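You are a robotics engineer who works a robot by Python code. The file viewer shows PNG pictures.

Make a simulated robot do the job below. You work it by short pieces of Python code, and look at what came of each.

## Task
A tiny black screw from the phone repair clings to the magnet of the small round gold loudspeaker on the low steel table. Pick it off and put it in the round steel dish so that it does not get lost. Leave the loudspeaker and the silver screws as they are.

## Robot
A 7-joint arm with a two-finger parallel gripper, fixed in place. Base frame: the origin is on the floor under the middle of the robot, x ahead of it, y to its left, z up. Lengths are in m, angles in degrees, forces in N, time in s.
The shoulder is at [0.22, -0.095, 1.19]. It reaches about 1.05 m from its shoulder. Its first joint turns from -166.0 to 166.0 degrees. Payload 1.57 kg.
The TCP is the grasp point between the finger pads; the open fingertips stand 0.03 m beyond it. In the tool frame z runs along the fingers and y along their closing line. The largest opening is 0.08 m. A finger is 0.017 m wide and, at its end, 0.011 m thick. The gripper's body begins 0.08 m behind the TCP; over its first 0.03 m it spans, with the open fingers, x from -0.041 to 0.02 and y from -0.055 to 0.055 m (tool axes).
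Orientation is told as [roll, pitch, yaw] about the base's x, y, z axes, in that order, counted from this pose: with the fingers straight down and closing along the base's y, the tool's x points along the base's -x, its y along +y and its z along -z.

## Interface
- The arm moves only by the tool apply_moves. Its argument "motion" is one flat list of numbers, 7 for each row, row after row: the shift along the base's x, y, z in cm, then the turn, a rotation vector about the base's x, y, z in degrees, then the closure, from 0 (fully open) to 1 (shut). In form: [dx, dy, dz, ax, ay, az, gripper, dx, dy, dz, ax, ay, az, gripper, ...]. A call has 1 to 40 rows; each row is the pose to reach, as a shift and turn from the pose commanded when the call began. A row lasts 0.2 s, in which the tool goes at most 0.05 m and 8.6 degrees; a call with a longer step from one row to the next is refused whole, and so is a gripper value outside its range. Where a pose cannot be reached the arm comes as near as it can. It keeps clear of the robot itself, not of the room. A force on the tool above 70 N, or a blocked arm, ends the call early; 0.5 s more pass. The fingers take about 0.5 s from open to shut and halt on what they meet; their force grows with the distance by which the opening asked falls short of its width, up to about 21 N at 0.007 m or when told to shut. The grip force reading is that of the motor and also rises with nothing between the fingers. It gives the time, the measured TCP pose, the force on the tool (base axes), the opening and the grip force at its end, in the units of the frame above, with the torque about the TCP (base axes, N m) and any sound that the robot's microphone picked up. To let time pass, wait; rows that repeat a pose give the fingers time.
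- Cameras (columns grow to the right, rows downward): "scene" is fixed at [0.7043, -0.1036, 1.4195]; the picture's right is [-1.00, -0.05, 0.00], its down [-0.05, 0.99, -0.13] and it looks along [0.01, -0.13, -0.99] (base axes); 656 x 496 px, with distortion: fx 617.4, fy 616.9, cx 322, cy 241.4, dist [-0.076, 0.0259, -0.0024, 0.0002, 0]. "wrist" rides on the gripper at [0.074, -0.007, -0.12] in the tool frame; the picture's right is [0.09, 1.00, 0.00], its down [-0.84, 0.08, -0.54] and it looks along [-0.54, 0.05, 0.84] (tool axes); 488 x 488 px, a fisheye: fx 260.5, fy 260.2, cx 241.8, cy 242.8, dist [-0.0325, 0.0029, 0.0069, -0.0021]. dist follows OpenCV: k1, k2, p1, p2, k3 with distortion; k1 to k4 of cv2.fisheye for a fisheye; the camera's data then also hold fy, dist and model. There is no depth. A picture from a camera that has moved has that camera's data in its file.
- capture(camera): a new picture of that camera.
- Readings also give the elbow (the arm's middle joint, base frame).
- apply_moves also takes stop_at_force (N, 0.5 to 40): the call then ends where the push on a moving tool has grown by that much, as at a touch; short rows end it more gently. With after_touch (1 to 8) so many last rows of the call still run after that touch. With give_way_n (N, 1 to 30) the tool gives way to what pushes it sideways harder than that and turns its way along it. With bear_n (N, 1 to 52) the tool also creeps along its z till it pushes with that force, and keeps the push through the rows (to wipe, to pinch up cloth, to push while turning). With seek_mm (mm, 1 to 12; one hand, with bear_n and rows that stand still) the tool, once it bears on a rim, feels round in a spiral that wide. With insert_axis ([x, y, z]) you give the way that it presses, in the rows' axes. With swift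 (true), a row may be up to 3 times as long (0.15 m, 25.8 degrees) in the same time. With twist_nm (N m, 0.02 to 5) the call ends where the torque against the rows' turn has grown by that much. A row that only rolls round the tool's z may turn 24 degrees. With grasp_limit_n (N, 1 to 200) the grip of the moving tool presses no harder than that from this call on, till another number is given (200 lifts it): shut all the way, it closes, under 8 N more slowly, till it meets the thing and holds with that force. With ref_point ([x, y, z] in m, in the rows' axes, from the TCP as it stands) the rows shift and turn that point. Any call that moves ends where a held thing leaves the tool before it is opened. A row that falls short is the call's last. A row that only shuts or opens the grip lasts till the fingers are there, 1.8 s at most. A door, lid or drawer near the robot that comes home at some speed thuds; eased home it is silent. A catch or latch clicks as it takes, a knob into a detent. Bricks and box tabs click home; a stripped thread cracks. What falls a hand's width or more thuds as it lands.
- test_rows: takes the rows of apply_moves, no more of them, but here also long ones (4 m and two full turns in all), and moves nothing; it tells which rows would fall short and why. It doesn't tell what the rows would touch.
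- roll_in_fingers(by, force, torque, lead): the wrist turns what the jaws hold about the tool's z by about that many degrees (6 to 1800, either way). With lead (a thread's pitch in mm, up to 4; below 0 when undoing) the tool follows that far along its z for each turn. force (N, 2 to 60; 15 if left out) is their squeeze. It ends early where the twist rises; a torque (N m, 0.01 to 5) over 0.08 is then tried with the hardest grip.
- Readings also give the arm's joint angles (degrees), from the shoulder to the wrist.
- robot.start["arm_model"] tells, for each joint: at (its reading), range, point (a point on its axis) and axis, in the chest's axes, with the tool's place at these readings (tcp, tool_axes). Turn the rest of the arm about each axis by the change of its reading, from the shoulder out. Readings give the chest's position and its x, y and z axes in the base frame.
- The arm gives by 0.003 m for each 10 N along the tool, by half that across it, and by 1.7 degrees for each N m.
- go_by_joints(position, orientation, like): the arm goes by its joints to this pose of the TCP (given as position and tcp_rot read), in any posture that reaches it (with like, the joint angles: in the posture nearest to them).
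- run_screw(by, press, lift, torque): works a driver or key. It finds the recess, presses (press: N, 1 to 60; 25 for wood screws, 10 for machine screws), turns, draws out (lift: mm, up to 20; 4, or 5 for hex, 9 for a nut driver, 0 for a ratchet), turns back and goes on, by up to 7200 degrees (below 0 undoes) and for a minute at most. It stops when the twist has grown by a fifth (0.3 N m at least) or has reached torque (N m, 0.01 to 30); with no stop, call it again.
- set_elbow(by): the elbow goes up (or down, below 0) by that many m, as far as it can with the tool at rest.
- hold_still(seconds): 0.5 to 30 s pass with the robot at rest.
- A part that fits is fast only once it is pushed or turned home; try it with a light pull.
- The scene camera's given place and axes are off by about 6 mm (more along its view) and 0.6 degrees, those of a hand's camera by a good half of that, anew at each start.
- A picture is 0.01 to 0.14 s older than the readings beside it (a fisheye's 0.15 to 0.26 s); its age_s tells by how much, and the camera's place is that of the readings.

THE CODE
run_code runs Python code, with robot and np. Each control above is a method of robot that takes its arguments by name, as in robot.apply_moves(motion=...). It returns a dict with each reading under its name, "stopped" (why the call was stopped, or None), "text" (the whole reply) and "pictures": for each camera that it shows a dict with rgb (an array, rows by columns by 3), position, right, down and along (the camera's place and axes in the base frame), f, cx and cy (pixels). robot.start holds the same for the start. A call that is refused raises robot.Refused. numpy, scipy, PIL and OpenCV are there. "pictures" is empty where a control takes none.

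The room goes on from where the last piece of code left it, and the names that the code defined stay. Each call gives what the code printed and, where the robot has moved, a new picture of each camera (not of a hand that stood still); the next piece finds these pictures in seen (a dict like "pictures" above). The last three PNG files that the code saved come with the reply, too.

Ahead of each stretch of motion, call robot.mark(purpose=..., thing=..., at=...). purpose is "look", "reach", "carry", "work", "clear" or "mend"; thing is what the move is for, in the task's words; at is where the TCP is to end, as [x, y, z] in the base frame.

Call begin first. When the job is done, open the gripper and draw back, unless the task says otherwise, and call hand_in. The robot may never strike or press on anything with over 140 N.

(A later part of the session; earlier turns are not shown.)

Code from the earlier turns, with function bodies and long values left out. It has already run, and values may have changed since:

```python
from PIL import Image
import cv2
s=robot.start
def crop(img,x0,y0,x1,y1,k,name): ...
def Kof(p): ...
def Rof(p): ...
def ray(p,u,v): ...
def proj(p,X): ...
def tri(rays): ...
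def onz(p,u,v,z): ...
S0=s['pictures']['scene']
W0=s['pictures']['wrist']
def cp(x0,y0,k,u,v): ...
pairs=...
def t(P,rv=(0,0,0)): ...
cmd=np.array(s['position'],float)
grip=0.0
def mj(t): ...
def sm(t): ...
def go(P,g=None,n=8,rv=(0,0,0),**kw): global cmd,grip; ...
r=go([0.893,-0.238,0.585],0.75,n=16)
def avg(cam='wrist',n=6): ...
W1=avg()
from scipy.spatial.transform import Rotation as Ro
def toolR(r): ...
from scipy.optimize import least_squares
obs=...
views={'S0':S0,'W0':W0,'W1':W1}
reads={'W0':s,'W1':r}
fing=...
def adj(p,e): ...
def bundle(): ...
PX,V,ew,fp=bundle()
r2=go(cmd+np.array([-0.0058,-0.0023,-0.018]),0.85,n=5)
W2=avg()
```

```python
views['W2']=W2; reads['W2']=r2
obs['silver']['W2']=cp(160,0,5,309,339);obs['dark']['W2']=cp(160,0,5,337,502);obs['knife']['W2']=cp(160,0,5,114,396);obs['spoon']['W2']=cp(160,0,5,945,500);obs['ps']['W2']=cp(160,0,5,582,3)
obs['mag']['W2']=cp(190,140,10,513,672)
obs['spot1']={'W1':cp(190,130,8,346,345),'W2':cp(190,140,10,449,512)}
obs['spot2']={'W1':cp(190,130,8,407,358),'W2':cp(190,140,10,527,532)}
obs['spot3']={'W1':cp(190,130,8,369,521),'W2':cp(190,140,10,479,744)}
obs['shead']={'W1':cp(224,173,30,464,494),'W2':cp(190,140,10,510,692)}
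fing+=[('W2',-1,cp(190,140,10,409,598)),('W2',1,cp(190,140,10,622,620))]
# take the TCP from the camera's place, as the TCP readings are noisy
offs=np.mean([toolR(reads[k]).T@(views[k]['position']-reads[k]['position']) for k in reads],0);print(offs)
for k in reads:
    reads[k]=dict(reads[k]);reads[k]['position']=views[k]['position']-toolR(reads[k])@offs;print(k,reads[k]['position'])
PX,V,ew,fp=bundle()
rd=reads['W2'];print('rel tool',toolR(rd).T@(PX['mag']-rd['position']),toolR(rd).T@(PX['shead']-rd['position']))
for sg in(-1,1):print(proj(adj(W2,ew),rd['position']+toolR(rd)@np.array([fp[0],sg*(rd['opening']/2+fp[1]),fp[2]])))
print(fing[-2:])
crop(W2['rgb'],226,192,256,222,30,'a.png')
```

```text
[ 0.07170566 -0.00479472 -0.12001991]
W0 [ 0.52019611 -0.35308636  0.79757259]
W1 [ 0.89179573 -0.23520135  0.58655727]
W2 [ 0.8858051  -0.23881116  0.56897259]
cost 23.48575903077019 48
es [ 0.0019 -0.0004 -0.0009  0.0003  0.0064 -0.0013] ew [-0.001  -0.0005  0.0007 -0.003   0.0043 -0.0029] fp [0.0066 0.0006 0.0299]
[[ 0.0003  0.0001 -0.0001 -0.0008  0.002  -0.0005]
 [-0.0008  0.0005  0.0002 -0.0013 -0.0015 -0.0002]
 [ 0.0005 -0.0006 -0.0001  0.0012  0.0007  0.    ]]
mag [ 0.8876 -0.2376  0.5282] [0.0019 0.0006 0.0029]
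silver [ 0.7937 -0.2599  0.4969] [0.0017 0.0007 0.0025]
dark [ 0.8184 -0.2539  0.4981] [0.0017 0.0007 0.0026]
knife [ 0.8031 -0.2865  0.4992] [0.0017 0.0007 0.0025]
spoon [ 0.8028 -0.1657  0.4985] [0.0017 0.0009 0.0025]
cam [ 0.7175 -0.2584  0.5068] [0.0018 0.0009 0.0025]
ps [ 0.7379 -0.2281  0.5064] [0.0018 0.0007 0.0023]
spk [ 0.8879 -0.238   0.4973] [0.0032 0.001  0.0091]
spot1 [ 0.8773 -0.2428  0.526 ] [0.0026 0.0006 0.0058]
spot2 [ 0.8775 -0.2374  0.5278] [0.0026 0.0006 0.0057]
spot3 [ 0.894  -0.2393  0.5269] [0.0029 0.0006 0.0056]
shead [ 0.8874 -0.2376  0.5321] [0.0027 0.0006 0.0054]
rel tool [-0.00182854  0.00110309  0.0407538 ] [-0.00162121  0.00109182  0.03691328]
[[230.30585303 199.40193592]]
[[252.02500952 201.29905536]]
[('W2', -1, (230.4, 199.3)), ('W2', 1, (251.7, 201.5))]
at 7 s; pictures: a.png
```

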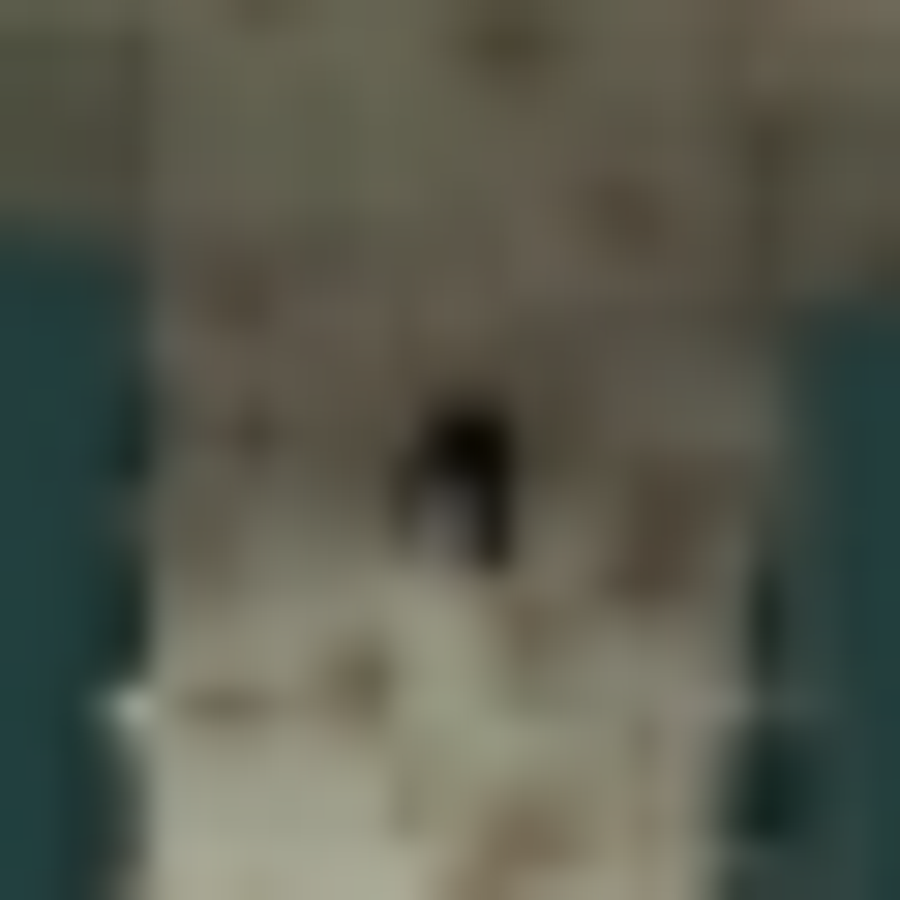

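```python
robot.mark(purpose='reach',thing='tiny black screw on the loudspeaker magnet',at=[0.8875,-0.2377,0.558])
rows=[]
dx,dy=0.15,0.10
zs=[0.15,0.35,0.5,0.6]+list(np.arange(0.67,1.65,0.07))
for i,z in enumerate(zs):
    a=min(1,(i+1)/3); rows+=[dx*a,dy*a,-z,0,0,0,grip]
r3=robot.apply_moves(motion=[float(x) for x in rows],stop_at_force=2.5);print(r3['text'])
W3=avg()
print(W3['position'],W3['position']-toolR(r3)@offs)
crop(W3['rgb'],190,150,290,250,10,'a.png')
crop(W3['rgb'],221,192,261,232,24,'b.png')
```

```text
time: 8.8
position: [0.8881, -0.2374, 0.561]
tcp_rot: [0.2, 0.1, -0.1]
ft_force: [0.3, -0.7, -0.7]
wrist_torque: [-0.01, -0.01, 0.0]
opening: 0.0123
gripper_force: 0.2
joint angles: [10.5, 100.2, -3.8, 43.4, -4.8, 42.5, -25.7]
elbow: [0.6317, -0.1744, 1.0761]
joints allow a turn about the tool's z of: [220.0, -160.0]
chest position: [0.221, -0.0018, 1.19]
chest axes: [[1.0, 0.0, -0.0012], [0.0, 1.0, 0.0009], [0.0012, -0.0009, 1.0]]
stopped in row 9: the force on the tool changed by as much as was asked; the commanded pose now lies on the row's line, as far along as the tool got
[ 0.8143 -0.2433  0.6835] [ 0.8858051  -0.23821116  0.56337259]
at 9 s; pictures: scene, wrist, a.png, b.png
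```

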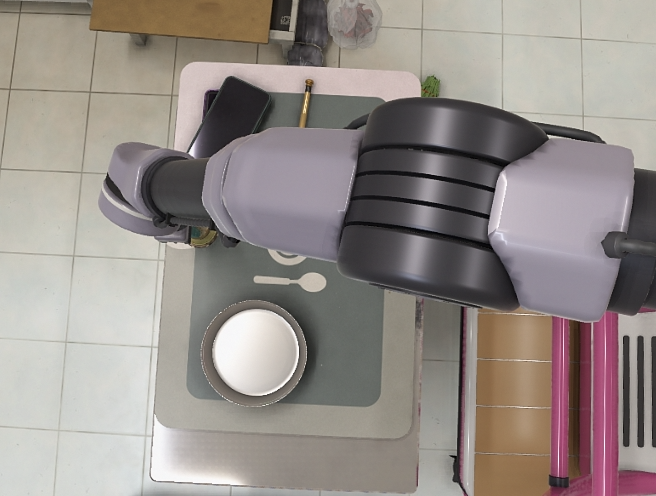

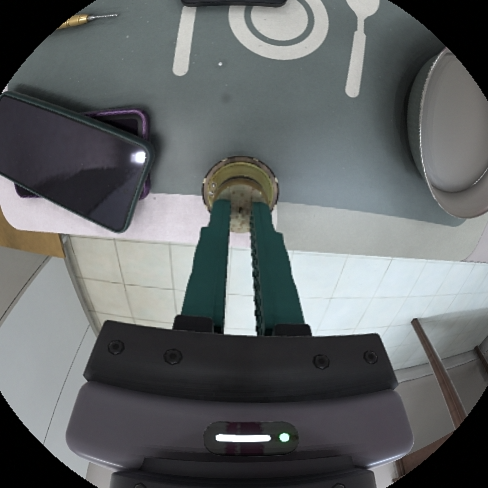

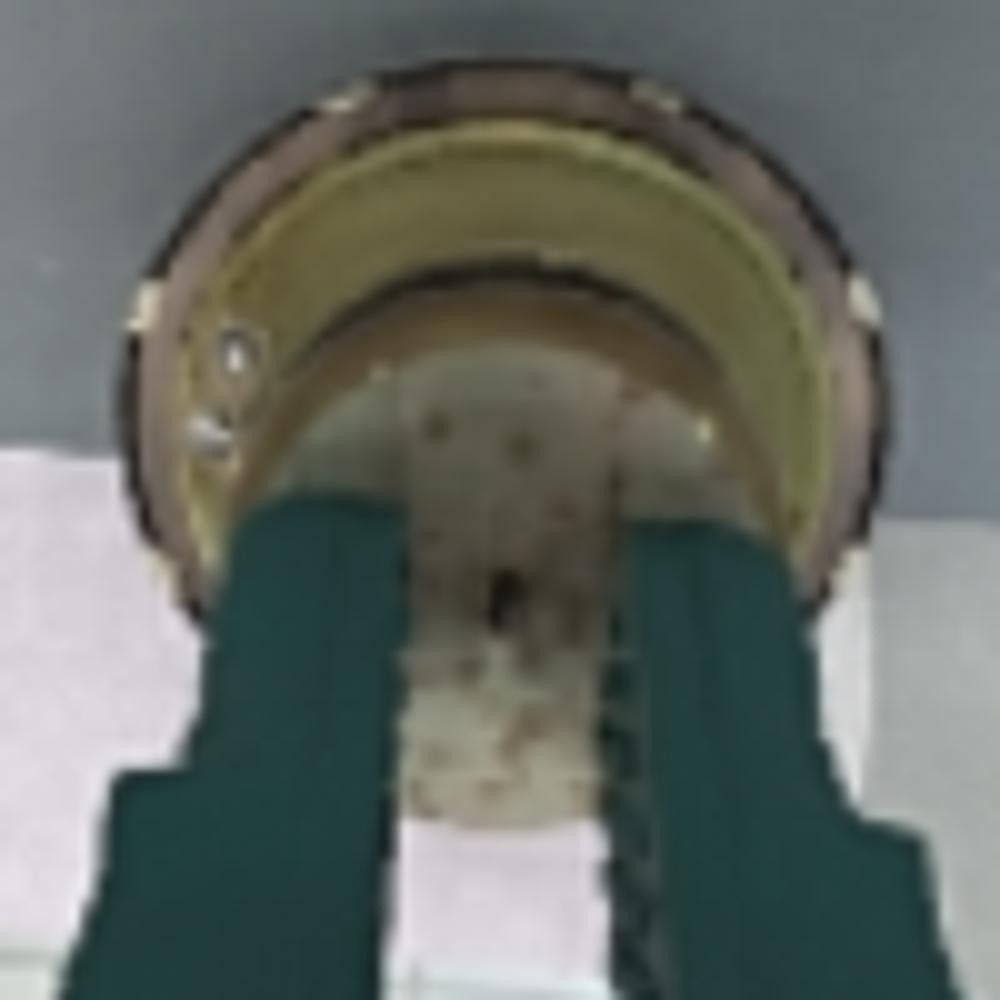

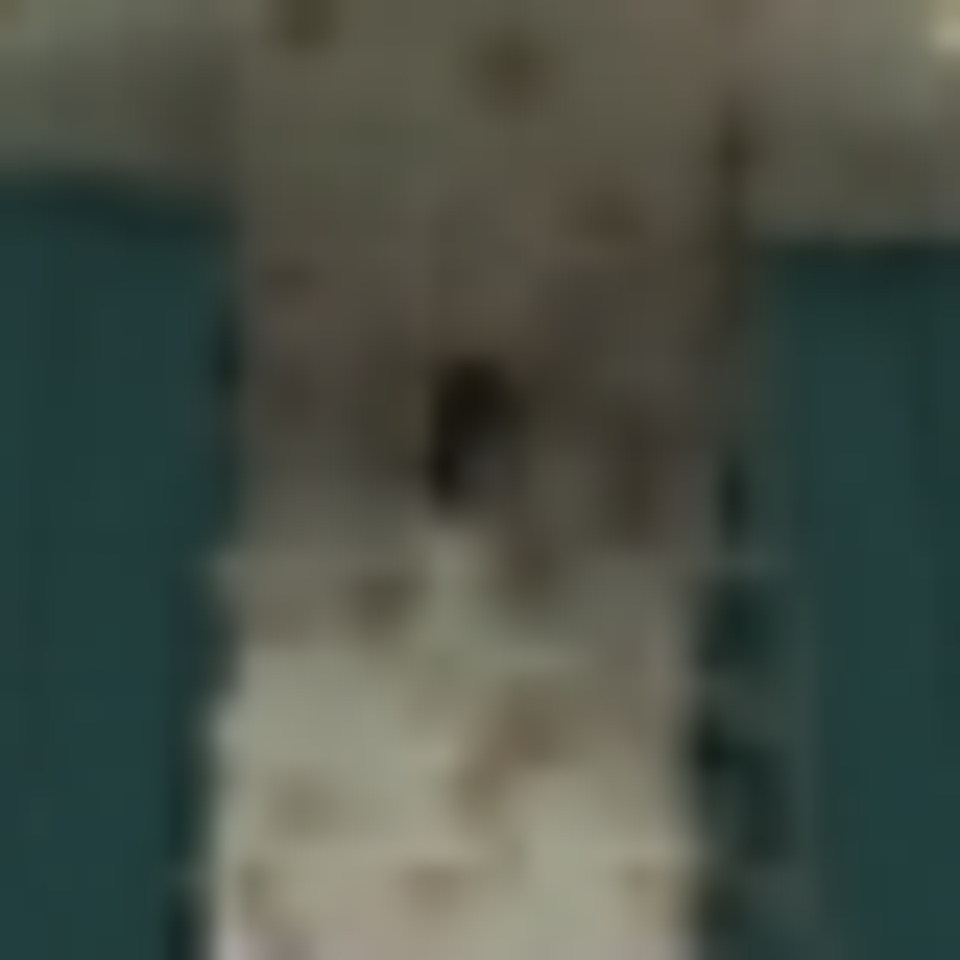

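```python
h=robot.hold_still(seconds=1.0);print(h['text'])
# track textured patches from one hand picture to another and solve for the camera shift
def gray(p): return cv2.cvtColor(np.asarray(p['rgb']).astype(np.uint8),cv2.COLOR_RGB2GRAY)
def track(A,B,pts,guess=None,win=15):
    a=np.array(pts,np.float32).reshape(-1,1,2); g=None if guess is None else np.array(guess,np.float32).reshape(-1,1,2)
    b,st,er=cv2.calcOpticalFlowPyrLK(gray(A),gray(B),a,g,winSize=(win,win),maxLevel=2 if g is None else 0,flags=0 if g is None else cv2.OPTFLOW_USE_INITIAL_FLOW)
    return b.reshape(-1,2)
V2=V['W2']
def pose_from(Pn,guess):
    pts=[obs[k]['W2'] for k in('silver','dark','knife','spoon')]+[cp(190,140,10,165,405),cp(190,140,10,855,395),cp(190,140,10,510,165),(47,110),(143,115),(110,228),(92,23),(315,55),(152,192)]
    zs=[0.498]*4+[0.499]*3+[0.512,0.506,0.512,0.501,0.498,0.503]
    X=np.array([onz(V2,*p,z) for p,z in zip(pts,zs)])
    q=dict(V2);q['position']=V2['position']+guess
    b=track(W2,Pn,pts,proj(q,X))
    def f(e):
        q=adj(V2,np.r_[0,0,0,e[3:]]);q['position']=V2['position']+e[:3];return np.r_[(proj(q,X)-b).ravel()/0.3,e[3:]/0.001]
    so=least_squares(f,np.r_[guess,0,0,0],loss='soft_l1',x_scale=0.001);print('shift',so.x.round(4),'res',(so.fun[:-3]*0.3).round(1))
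    q=adj(V2,np.r_[0,0,0,so.x[3:]]);q['position']=V2['position']+so.x[:3];return q,so.x
q3,e3=pose_from(W3,np.array([0.0015,0.001,-0.008]))
print(proj(q3,PX['mag']),cp(221,192,24,472,410))
```

```text
time: 9.8
position: [0.8881, -0.2375, 0.561]
tcp_rot: [0.2, 0.1, -0.1]
ft_force: [0.3, -0.1, 0.4]
mean force: [-0.02, 0.22, -0.08]
wrist_torque: [-0.01, -0.02, -0.04]
opening: 0.0123
gripper_force: 0.0
joint angles: [10.5, 100.2, -3.8, 43.4, -4.8, 42.5, -25.7]
elbow: [0.6317, -0.1744, 1.0761]
chest position: [0.221, -0.0018, 1.19]
chest axes: [[1.0, 0.0, -0.0012], [0.0, 1.0, 0.0009], [0.0012, -0.0009, 1.0]]
shift [ 0.0018  0.0008 -0.0072  0.     -0.0006  0.0002] res [ 0.1  0.1  0.1 -0.1  0.1 -0.   0.   0.1  0.1  0.   0.  -0.2 -0.2 -0.3
 -2.4 -0.6  0.1  0.3 -0.3 -0.1 -0.1  0.3  0.   0.2  0.1  0.1]
[[239.90131023 208.52640496]] (240.16666666666666, 208.58333333333334)
at 10 s; pictures: scene, wrist
```

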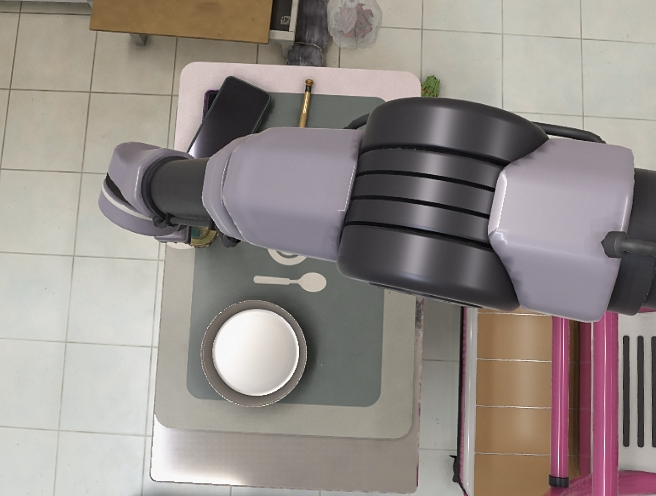

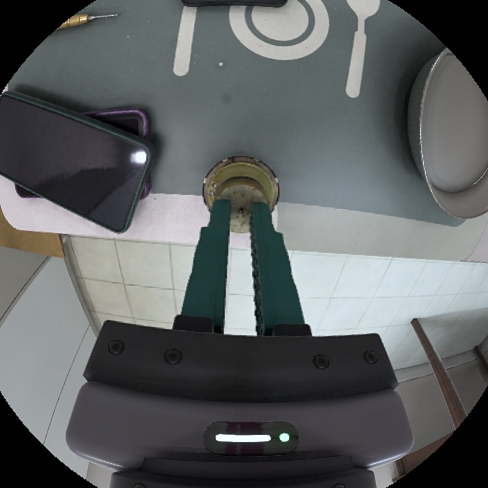

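```python
def enh(p,x0,y0,x1,y1,k,name,lo=20,hi=130):
    crop(np.clip((np.asarray(p['rgb'],float)-lo)/(hi-lo)*255,0,255),x0,y0,x1,y1,k,name)
enh(W2,210,178,272,232,16,'a.png');enh(W3,210,178,272,232,16,'b.png')
```

```text
at 10 s; pictures: a.png, b.png
```

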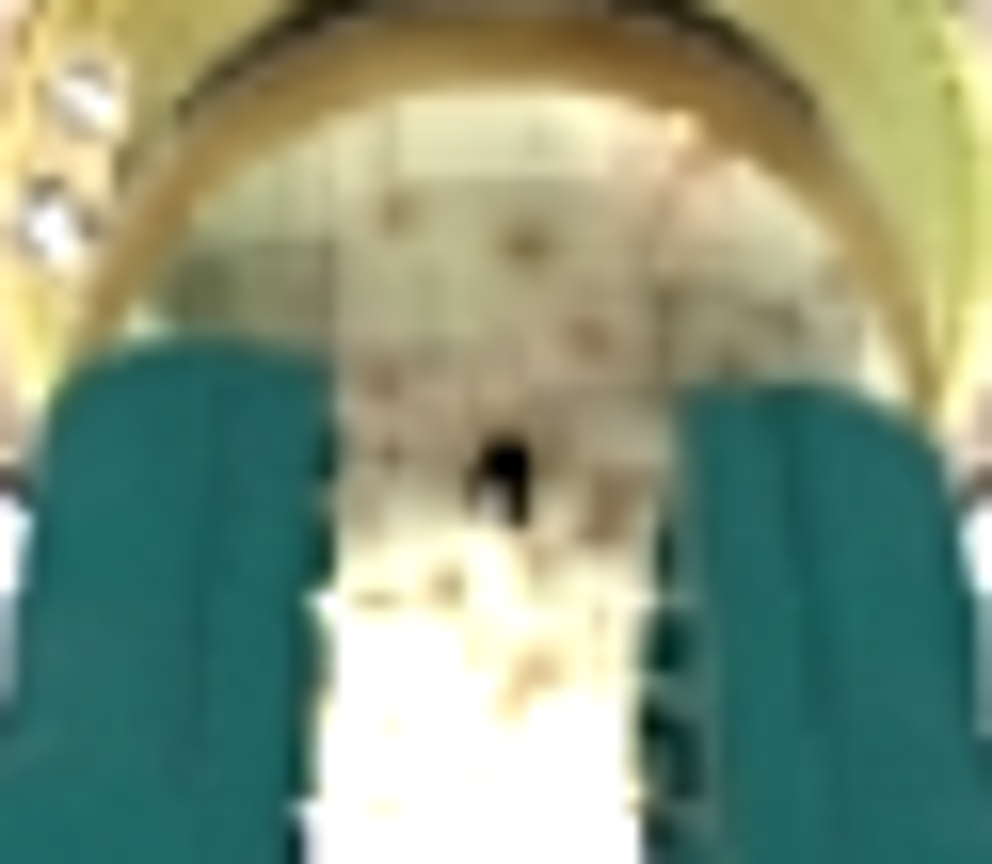

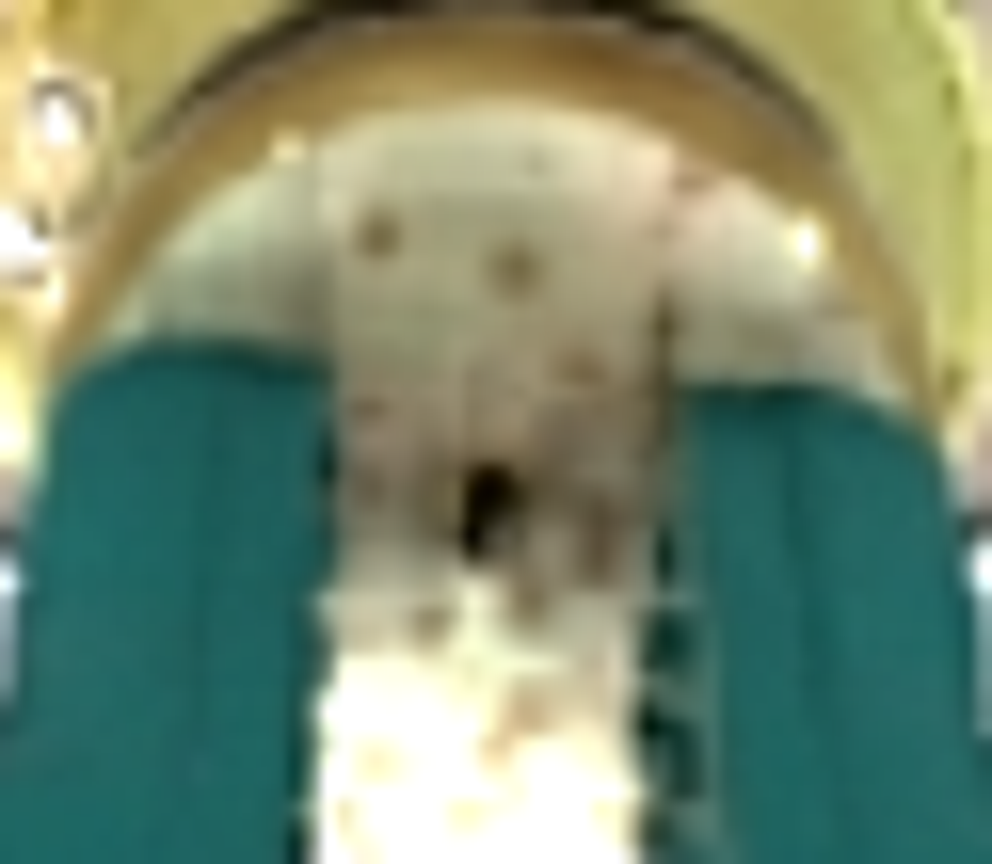

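```python
robot.mark(purpose='reach',thing='tiny black screw on the loudspeaker magnet',at=[0.888,-0.2375,0.5603])
r4=robot.apply_moves(motion=[0,0,-0.07,0,0,0,grip]*4);print(r4['text'])
W4=avg()
q4,e4=pose_from(W4,e3[:3])
enh(W4,210,178,272,232,16,'b.png',10,170)
```

```text
time: 10.6
position: [0.8886, -0.2372, 0.5607]
tcp_rot: [0.1, 0.1, -0.1]
ft_force: [-0.6, -1.1, 2.0]
mean force: [-0.95, -0.64, 1.64]
wrist_torque: [-0.03, 0.0, 0.01]
opening: 0.0124
gripper_force: 0.1
joint angles: [10.4, 100.3, -3.8, 43.2, -4.8, 42.7, -25.7]
elbow: [0.6333, -0.1722, 1.0741]
joints allow a turn about the tool's z of: [220.0, -160.0]
chest position: [0.2209, -0.0019, 1.19]
chest axes: [[1.0, 0.0, -0.0011], [0.0, 1.0, 0.0009], [0.0011, -0.0009, 1.0]]
shift [ 0.0023  0.0007 -0.0075  0.     -0.0005  0.0001] res [ 0.2  0.2  0.3 -0.4 -0.   0.   0.   0.2 -0.1 -0.2 -0.1 -0.3 -0.7 -0.4
 -1.9 -0.5 -0.   0.2  1.5  0.6  0.1  0.1  0.1  0.2 -0.2  0.1]
at 11 s; pictures: scene, wrist, b.png
```

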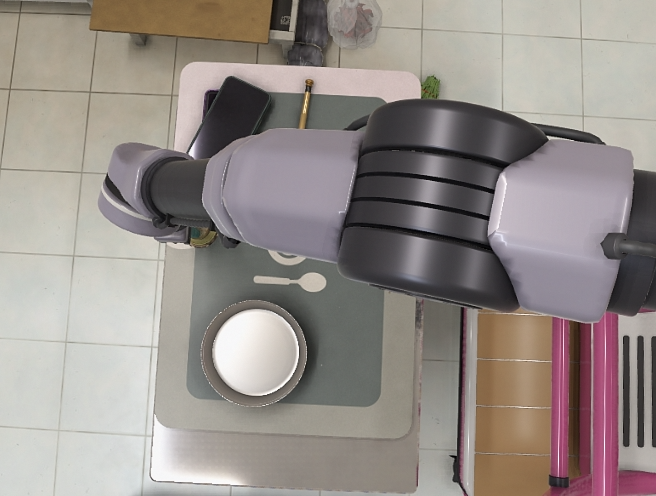

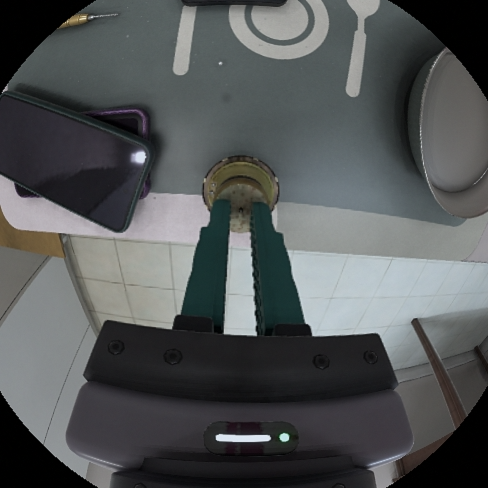

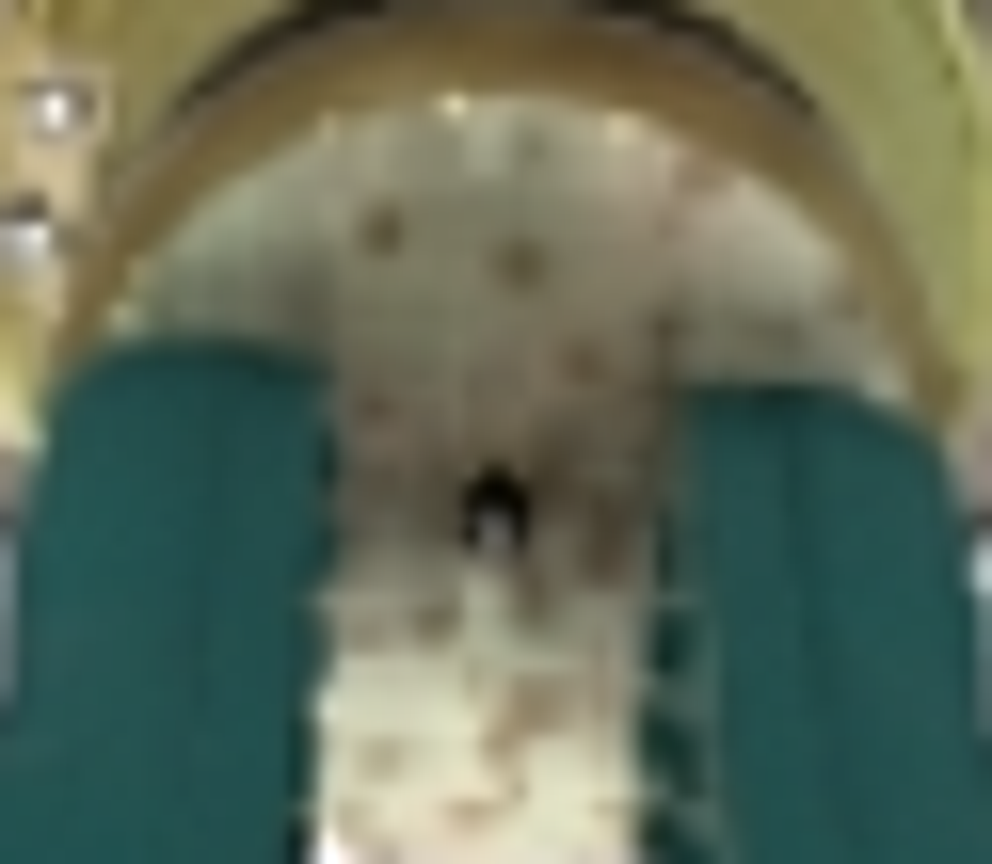

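```python
robot.mark(purpose='reach',thing='tiny black screw on the loudspeaker magnet',at=[0.888,-0.2375,0.561])
r5=robot.apply_moves(motion=[0,0,0.06,0,0,0,grip]+[0,0,0.06,0,0,0,1.0]*5,grasp_limit_n=7);print(r5['text']);grip=1.0
W5=avg()
q5,e5=pose_from(W5,e3[:3])
enh(W5,210,178,272,232,16,'b.png',10,150)
crop(W5['rgb'],190,150,290,250,10,'a.png')
```

```text
time: 12.3
position: [0.8884, -0.2371, 0.5607]
tcp_rot: [0.3, 0.2, -0.1]
ft_force: [0.0, 1.0, 2.3]
mean force: [0.62, 1.0, 2.26]
wrist_torque: [-0.01, -0.05, 0.0]
opening: 0.0027
gripper_force: 6.0
joint angles: [10.6, 100.3, -3.7, 43.1, -4.8, 42.8, -25.9]
elbow: [0.6316, -0.1775, 1.076]
joints allow a turn about the tool's z of: [220.0, -160.0]
chest position: [0.2209, -0.0017, 1.19]
chest axes: [[1.0, 0.0, -0.0011], [0.0, 1.0, 0.0008], [0.0011, -0.0008, 1.0]]
shift [ 0.0021  0.0009 -0.0076  0.0002  0.     -0.0003] res [-0.   0.1  0.1 -0.2 -0.1  0.   0.1  0.2  0.1 -0.2  0.  -0.1 -0.6 -0.2
 -1.3 -0.4 -0.1  0.2  1.7  0.7  0.   0.2  0.   0.1  0.1 -0.2]
at 12 s; pictures: scene, wrist, b.png, a.png
```

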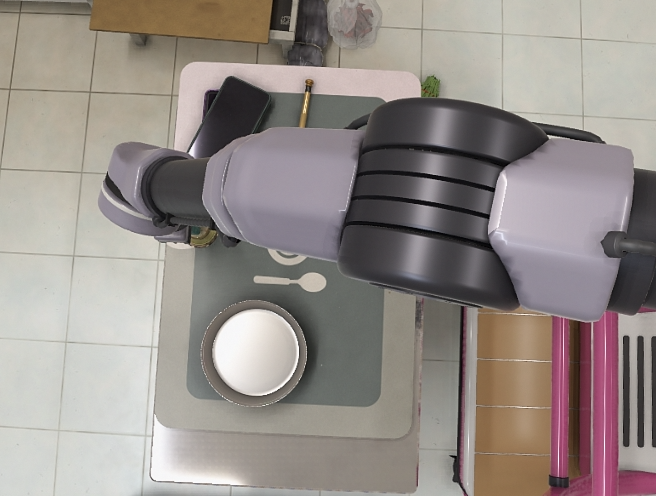

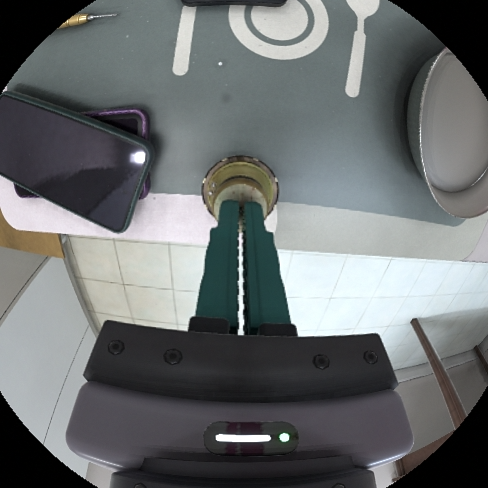

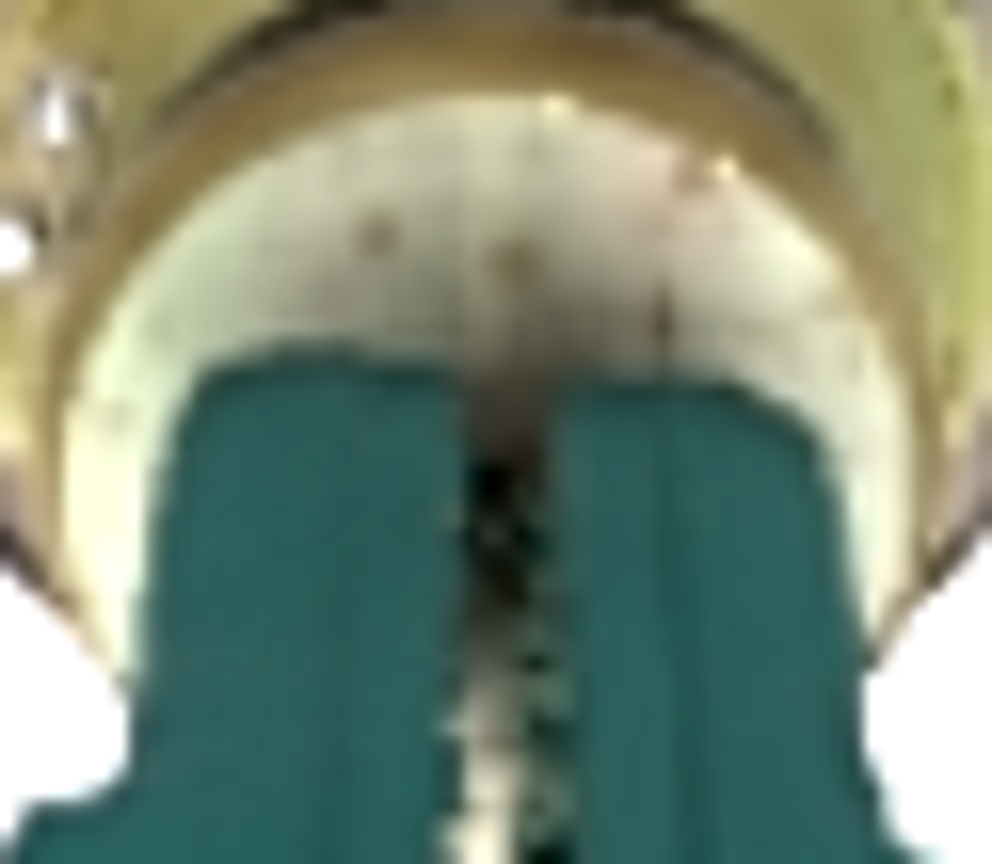

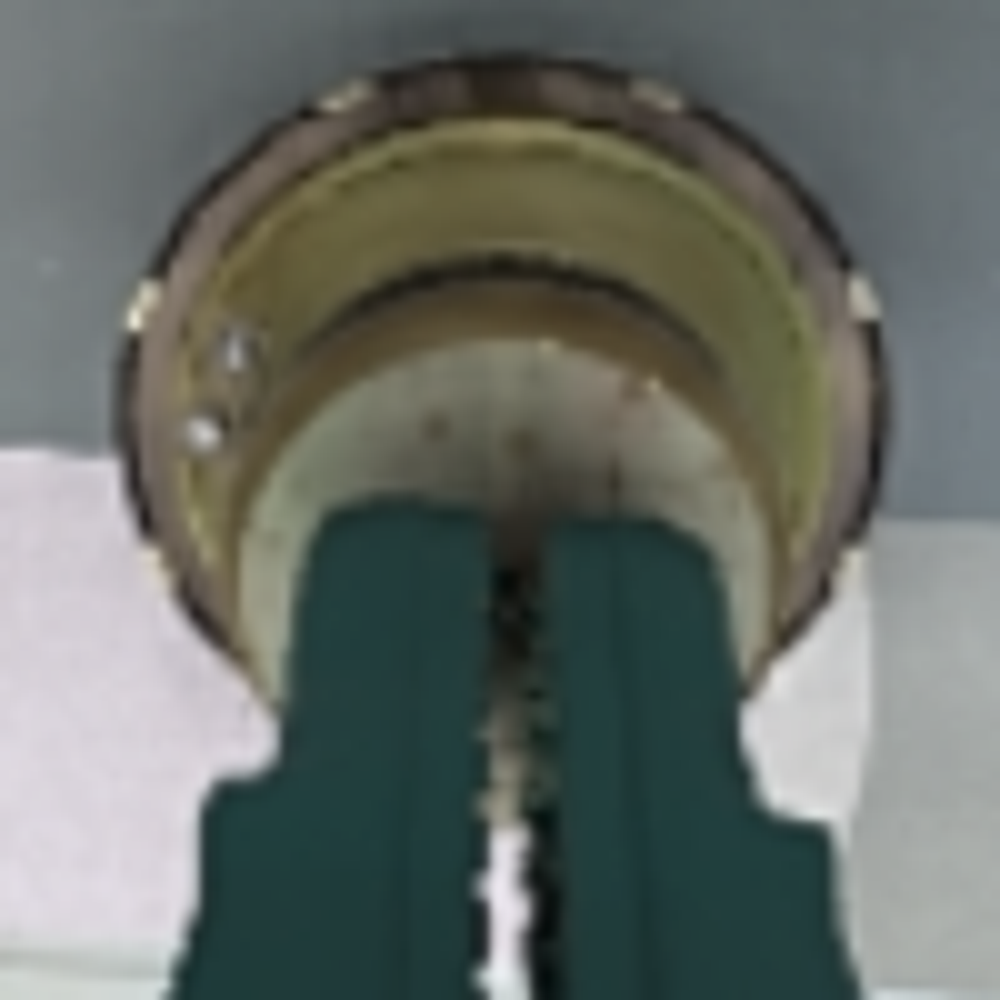

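```python
rimS=[cp(140,50,3,*p) for p in [(342,750),(182,910),(501,910),(342,1071),(229,797),(455,797),(229,1024),(455,1023)]]
rimW=[cp(370,20,5,*p) for p in [(147,420),(160,290),(205,195),(300,90),(160,600),(205,740),(300,868),(420,900),(520,862),(580,790)]]
flS=[cp(140,50,3,*p) for p in [(348,777),(218,907),(478,907),(348,1037)]]
flW=[cp(370,20,5,*p) for p in [(300,147),(420,182),(520,300),(558,450),(530,640),(440,760),(340,787),(240,752)]]
def fitc(A,B,x0):
    def f(x):
        return [np.linalg.norm(onz(V[v],*p,x[2])[:2]-x[:2])-x[3] for v,ps in(('S0',A),('W1',B)) for p in ps]
    so=least_squares(f,x0);print(so.x.round(4),np.abs(so.fun).max().round(4));return so.x
rim=fitc(rimS,rimW,[0.8,-0.06,0.53,0.075]);fl=fitc(flS,flW,[0.8,-0.06,0.50,0.06])
cmd=np.array([0.8884,-0.2371,0.5607])
robot.mark(purpose='carry',thing='tiny black screw',at=[0.8884,-0.2371,0.596])
r6=go(cmd+np.array([0,0,0.035]),n=7)
W6=avg()
crop(W6['rgb'],190,135,290,235,10,'a.png')
enh(W6,221,185,261,225,24,'b.png',10,150)
```

```text
[ 0.7918 -0.058   0.5353  0.0747] 0.003
[ 0.7917 -0.0587  0.5087  0.0632] 0.0009
time: 14.0
position: [0.8898, -0.2371, 0.5962]
tcp_rot: [0.3, 0.2, -0.1]
ft_force: [-0.1, -0.7, -0.3]
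wrist_torque: [0.01, -0.01, 0.03]
opening: 0.0027
gripper_force: 6.5
joint angles: [10.4, 94.3, -3.4, 51.1, -4.4, 40.5, -25.5]
elbow: [0.6444, -0.1759, 1.1163]
joints allow a turn about the tool's z of: [230.0, -170.0]
chest position: [0.221, -0.0018, 1.19]
chest axes: [[1.0, 0.0, -0.0012], [0.0, 1.0, 0.0009], [0.0012, -0.0009, 1.0]]
at 14 s; pictures: scene, wrist, a.png, b.png
```

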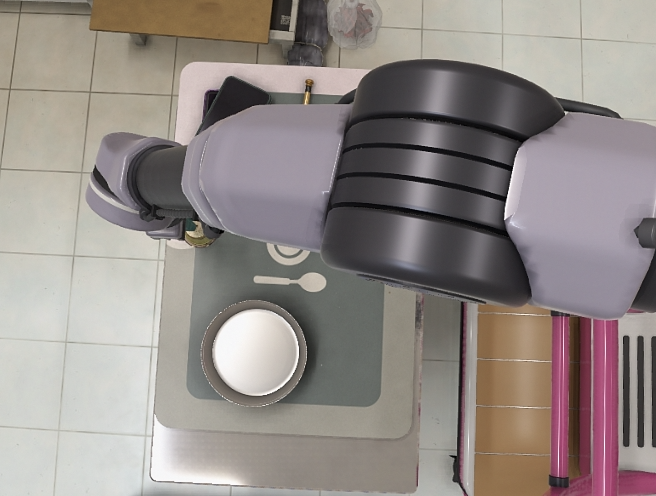

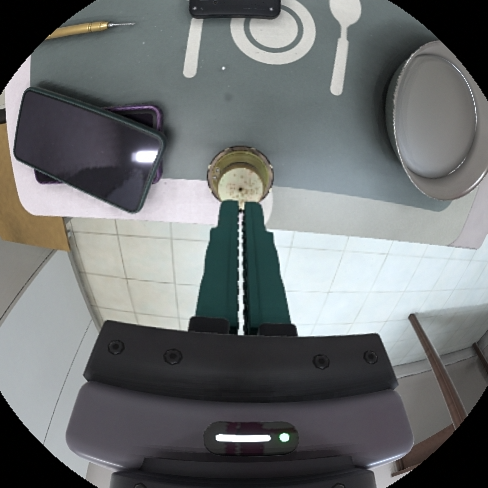

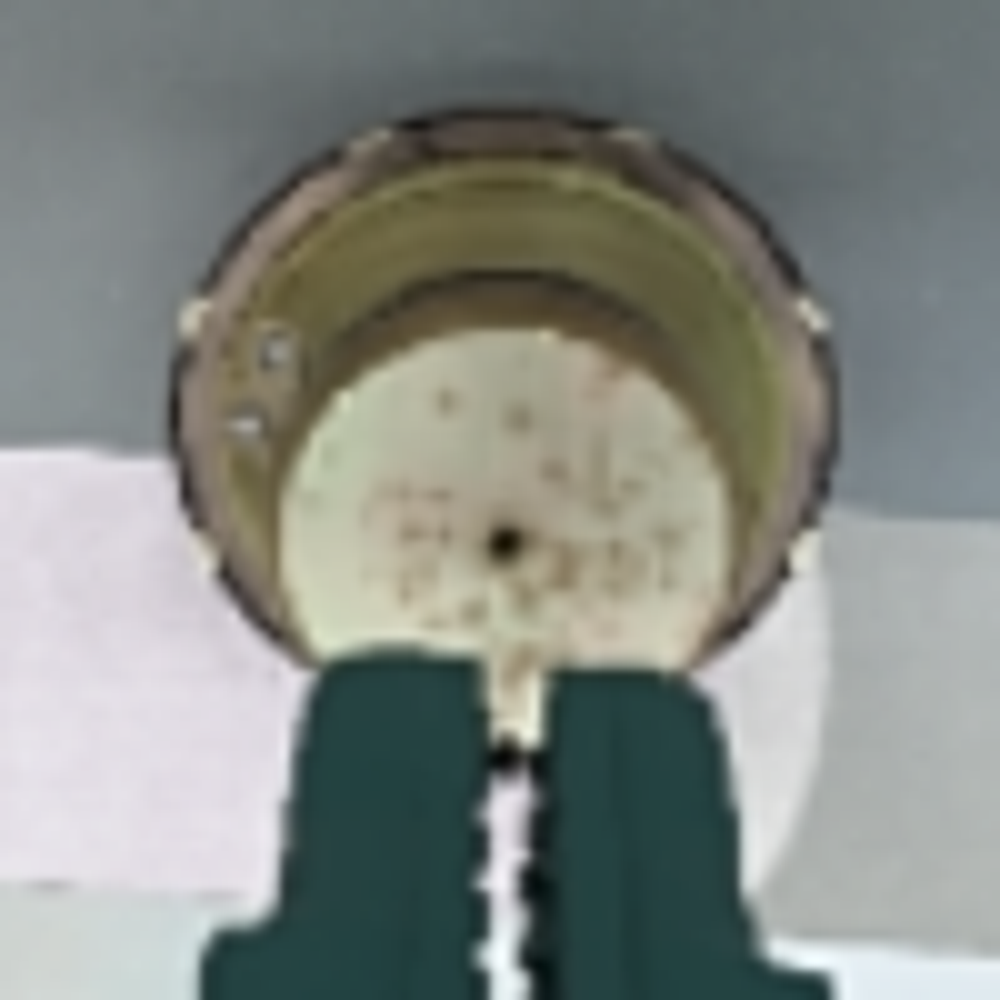

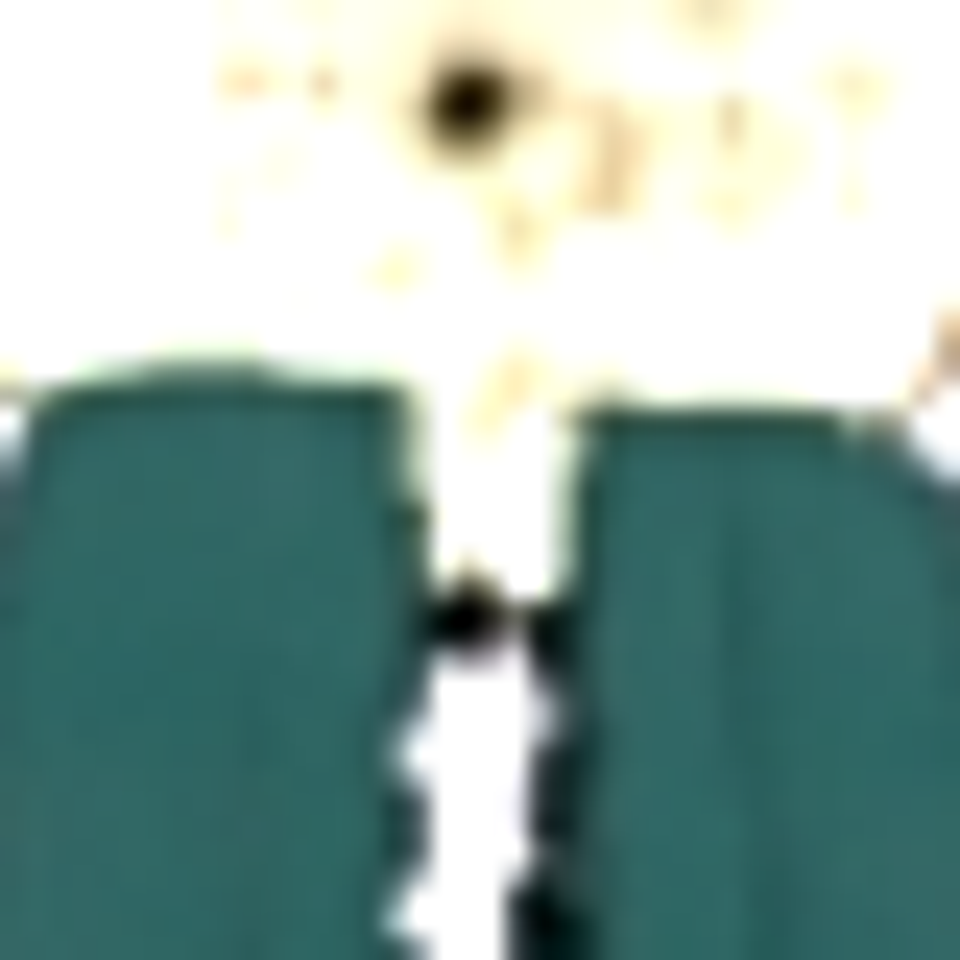

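```python
def z(p,cx,cy,h=12,k=20):
    a=np.asarray(p['rgb'],float)[cy-h:cy+h,cx-h:cx+h]; a=np.clip(a/np.percentile(a,90)*200,0,255)
    return np.array(Image.fromarray(a.astype(np.uint8)).resize((2*h*k,2*h*k),Image.LANCZOS))
Image.fromarray(np.vstack([np.hstack([z(W1,239,188),z(W6,240,189)]),np.hstack([z(W4,241,209),z(W6,241,209)])])).save('a.png')
print(gray(W1)[183:194,235:245]);print(gray(W6)[184:195,236:246]);print(gray(W6)[205:216,236:246])
S6=avg('scene');crop(S6['rgb'],175,204,225,254,18,'b.png')
```

```text
[[112 112 108 101  94 102 108 110 113 107]
 [110 110 108 104  96  97 101 105 108 107]
 [107 104 100  92  84  88  94 101 109 111]
 [105 102  87  58  48  62  78  93 105 110]
 [104 105  81  31  23  39  63  86 100 102]
 [104 106  86  40  48  44  58  91  99  92]
 [105  98  82  64  87  74  78 104 112 100]
 [111 103  89  70  79  86  98 114 118 102]
 [119 114 105  92  87  94 104 114 111  99]
 [127 125 125 123 109  99  99 106 105 100]
 [130 128 133 138 126 101  90 101 122 124]]
[[162 162 161 161 158 156 157 159 157 154]
 [161 158 155 148 145 148 151 155 156 157]
 [161 155 150 139 134 139 148 152 157 160]
 [160 154 144 115 102 110 133 142 154 161]
 [156 150 132  68  34  50  99 122 144 155]
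 [159 143 113  43  17  45  96 122 139 139]
 [165 151 125  72  57  80 125 144 153 143]
 [173 162 144 118 108 123 152 162 162 145]
 [182 173 163 160 152 152 161 169 159 140]
 [192 187 182 187 166 149 145 158 149 136]
 [192 183 179 196 181 156 135 145 162 166]]
[[ 55  64 101 187 196 196 204 225 112  49]
 [ 54  48  63 156 188 202 211 226 110  48]
 [ 56  50  69 173 204 219 227 219 106  48]
 [ 57  52  67 148 128 158 229 218 106  48]
 [ 57  53  53  87  55  86 163 147  75  45]
 [ 57  52  37  22   9  33  68  41  31  42]
 [ 57  51  34  23  22  50  79  21  26  45]
 [ 57  50  51  97  87 105 131  39  29  45]
 [ 56  48  62 154 162 172 176  77  45  46]
 [ 53  51  80 189 219 222 200 113  60  46]
 [ 53  72 123 214 229 217 181 106  54  40]]
at 14 s; pictures: a.png, b.png
```

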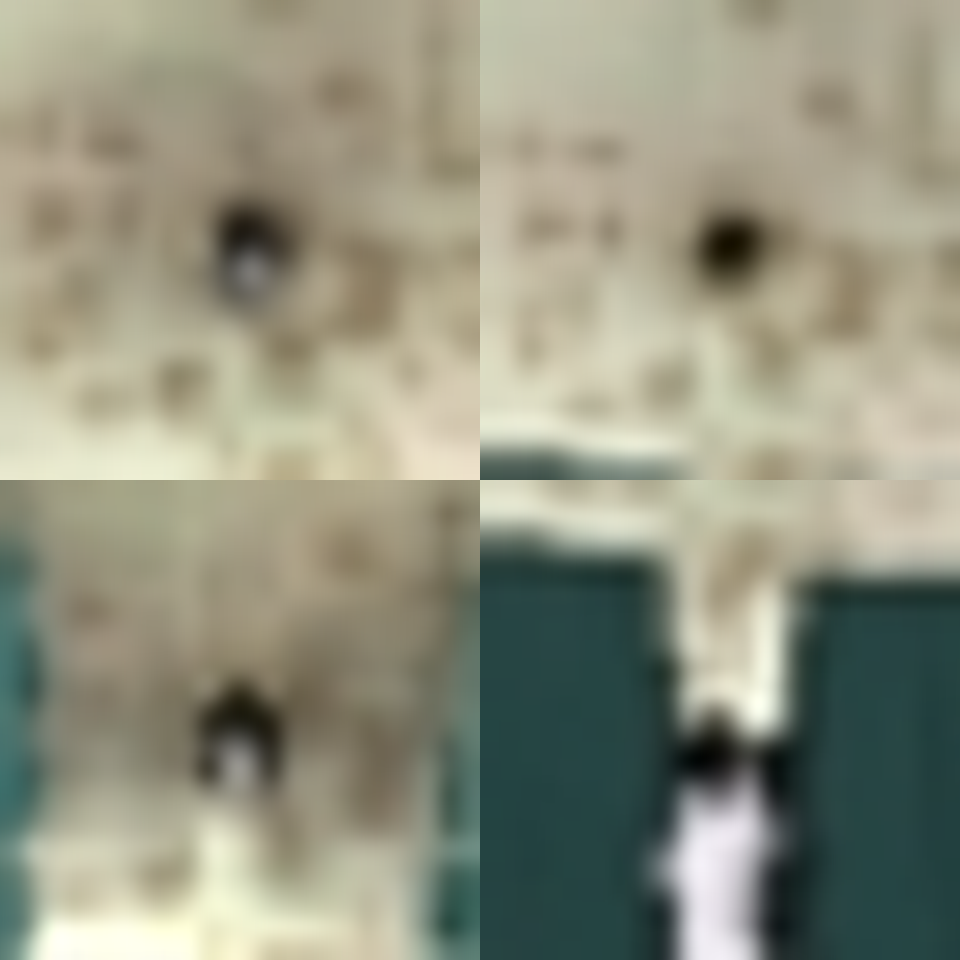

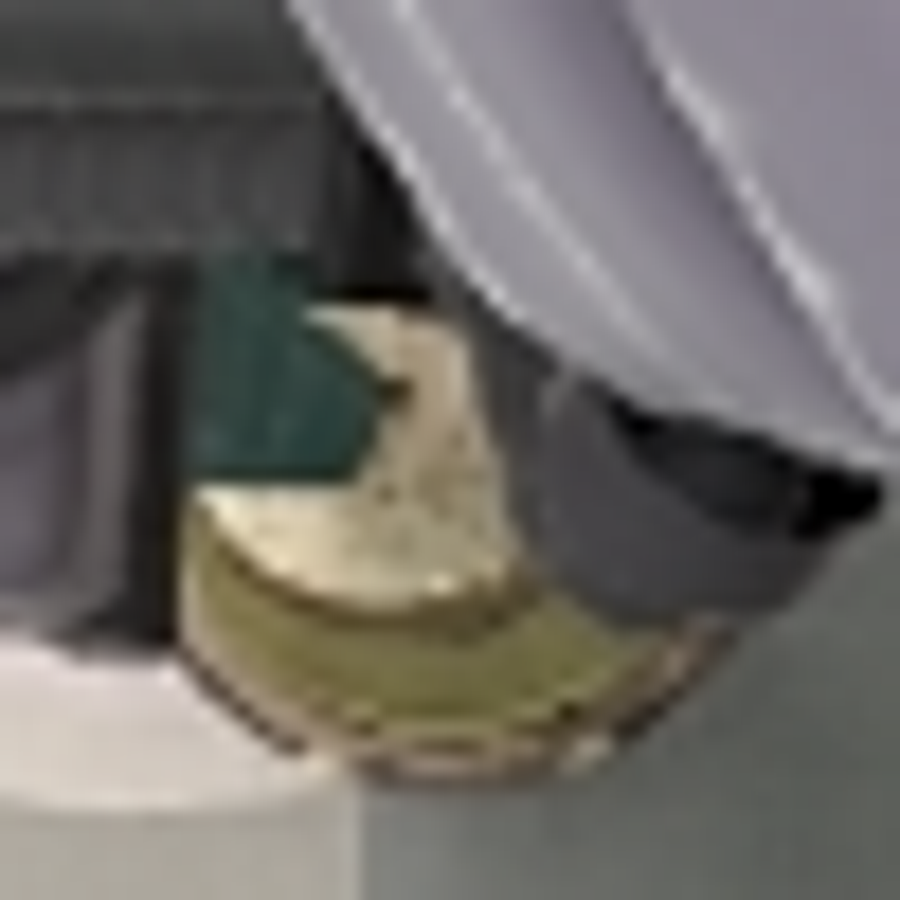

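```python
tgt=np.array([0.792,-0.058,0.553])
robot.mark(purpose='carry',thing='tiny black screw to the round steel dish',at=tgt.tolist())
d=tgt-cmd; n=16; rows=[]
for i in range(1,n+1):
    t_=i/n; a=sm(min(1,t_/0.8)); b=sm(max(0,(t_-0.55)/0.45))
    dz=0.008*np.sin(np.pi*min(1,t_/0.7))+d[2]*b
    rows+=[d[0]*a*100,d[1]*a*100,dz*100,0,0,0,1.0]
print(np.array(rows).reshape(-1,7)[:,:3].round(1))
r7=robot.apply_moves(motion=[float(x) for x in rows]);print(r7['text']);cmd=tgt.copy()
W7=avg()
crop(W7['rgb'],200,170,280,250,12,'a.png')
crop(W7['rgb'],100,60,380,320,4,'b.png')
```

```text
[[-0.1  0.3  0.2]
 [-0.6  1.1  0.4]
 [-1.2  2.3  0.6]
 [-2.1  4.   0.7]
 [-3.2  5.9  0.8]
 [-4.3  8.1  0.8]
 [-5.5 10.3  0.7]
 [-6.7 12.4  0.6]
 [-7.7 14.3  0.5]
 [-8.5 15.9 -0. ]
 [-9.2 17.1 -0.9]
 [-9.5 17.7 -1.8]
 [-9.6 17.9 -2.7]
 [-9.6 17.9 -3.5]
 [-9.6 17.9 -4.1]
 [-9.6 17.9 -4.3]]
time: 17.5
position: [0.7914, -0.0586, 0.5526]
tcp_rot: [0.2, 0.2, -0.1]
ft_force: [-0.3, -0.3, 0.0]
wrist_torque: [0.0, -0.01, -0.03]
opening: 0.0027
gripper_force: 6.2
joint angles: [-5.3, 91.1, -2.3, 73.9, 4.7, 17.7, -7.9]
elbow: [0.6529, -0.0564, 1.1418]
joints allow a turn about the tool's z of: [230.0, -210.0]
chest position: [0.221, -0.0013, 1.19]
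chest axes: [[1.0, 0.0, -0.0012], [0.0, 1.0, 0.0005], [0.0012, -0.0005, 1.0]]
at 18 s; pictures: scene, wrist, a.png, b.png
```

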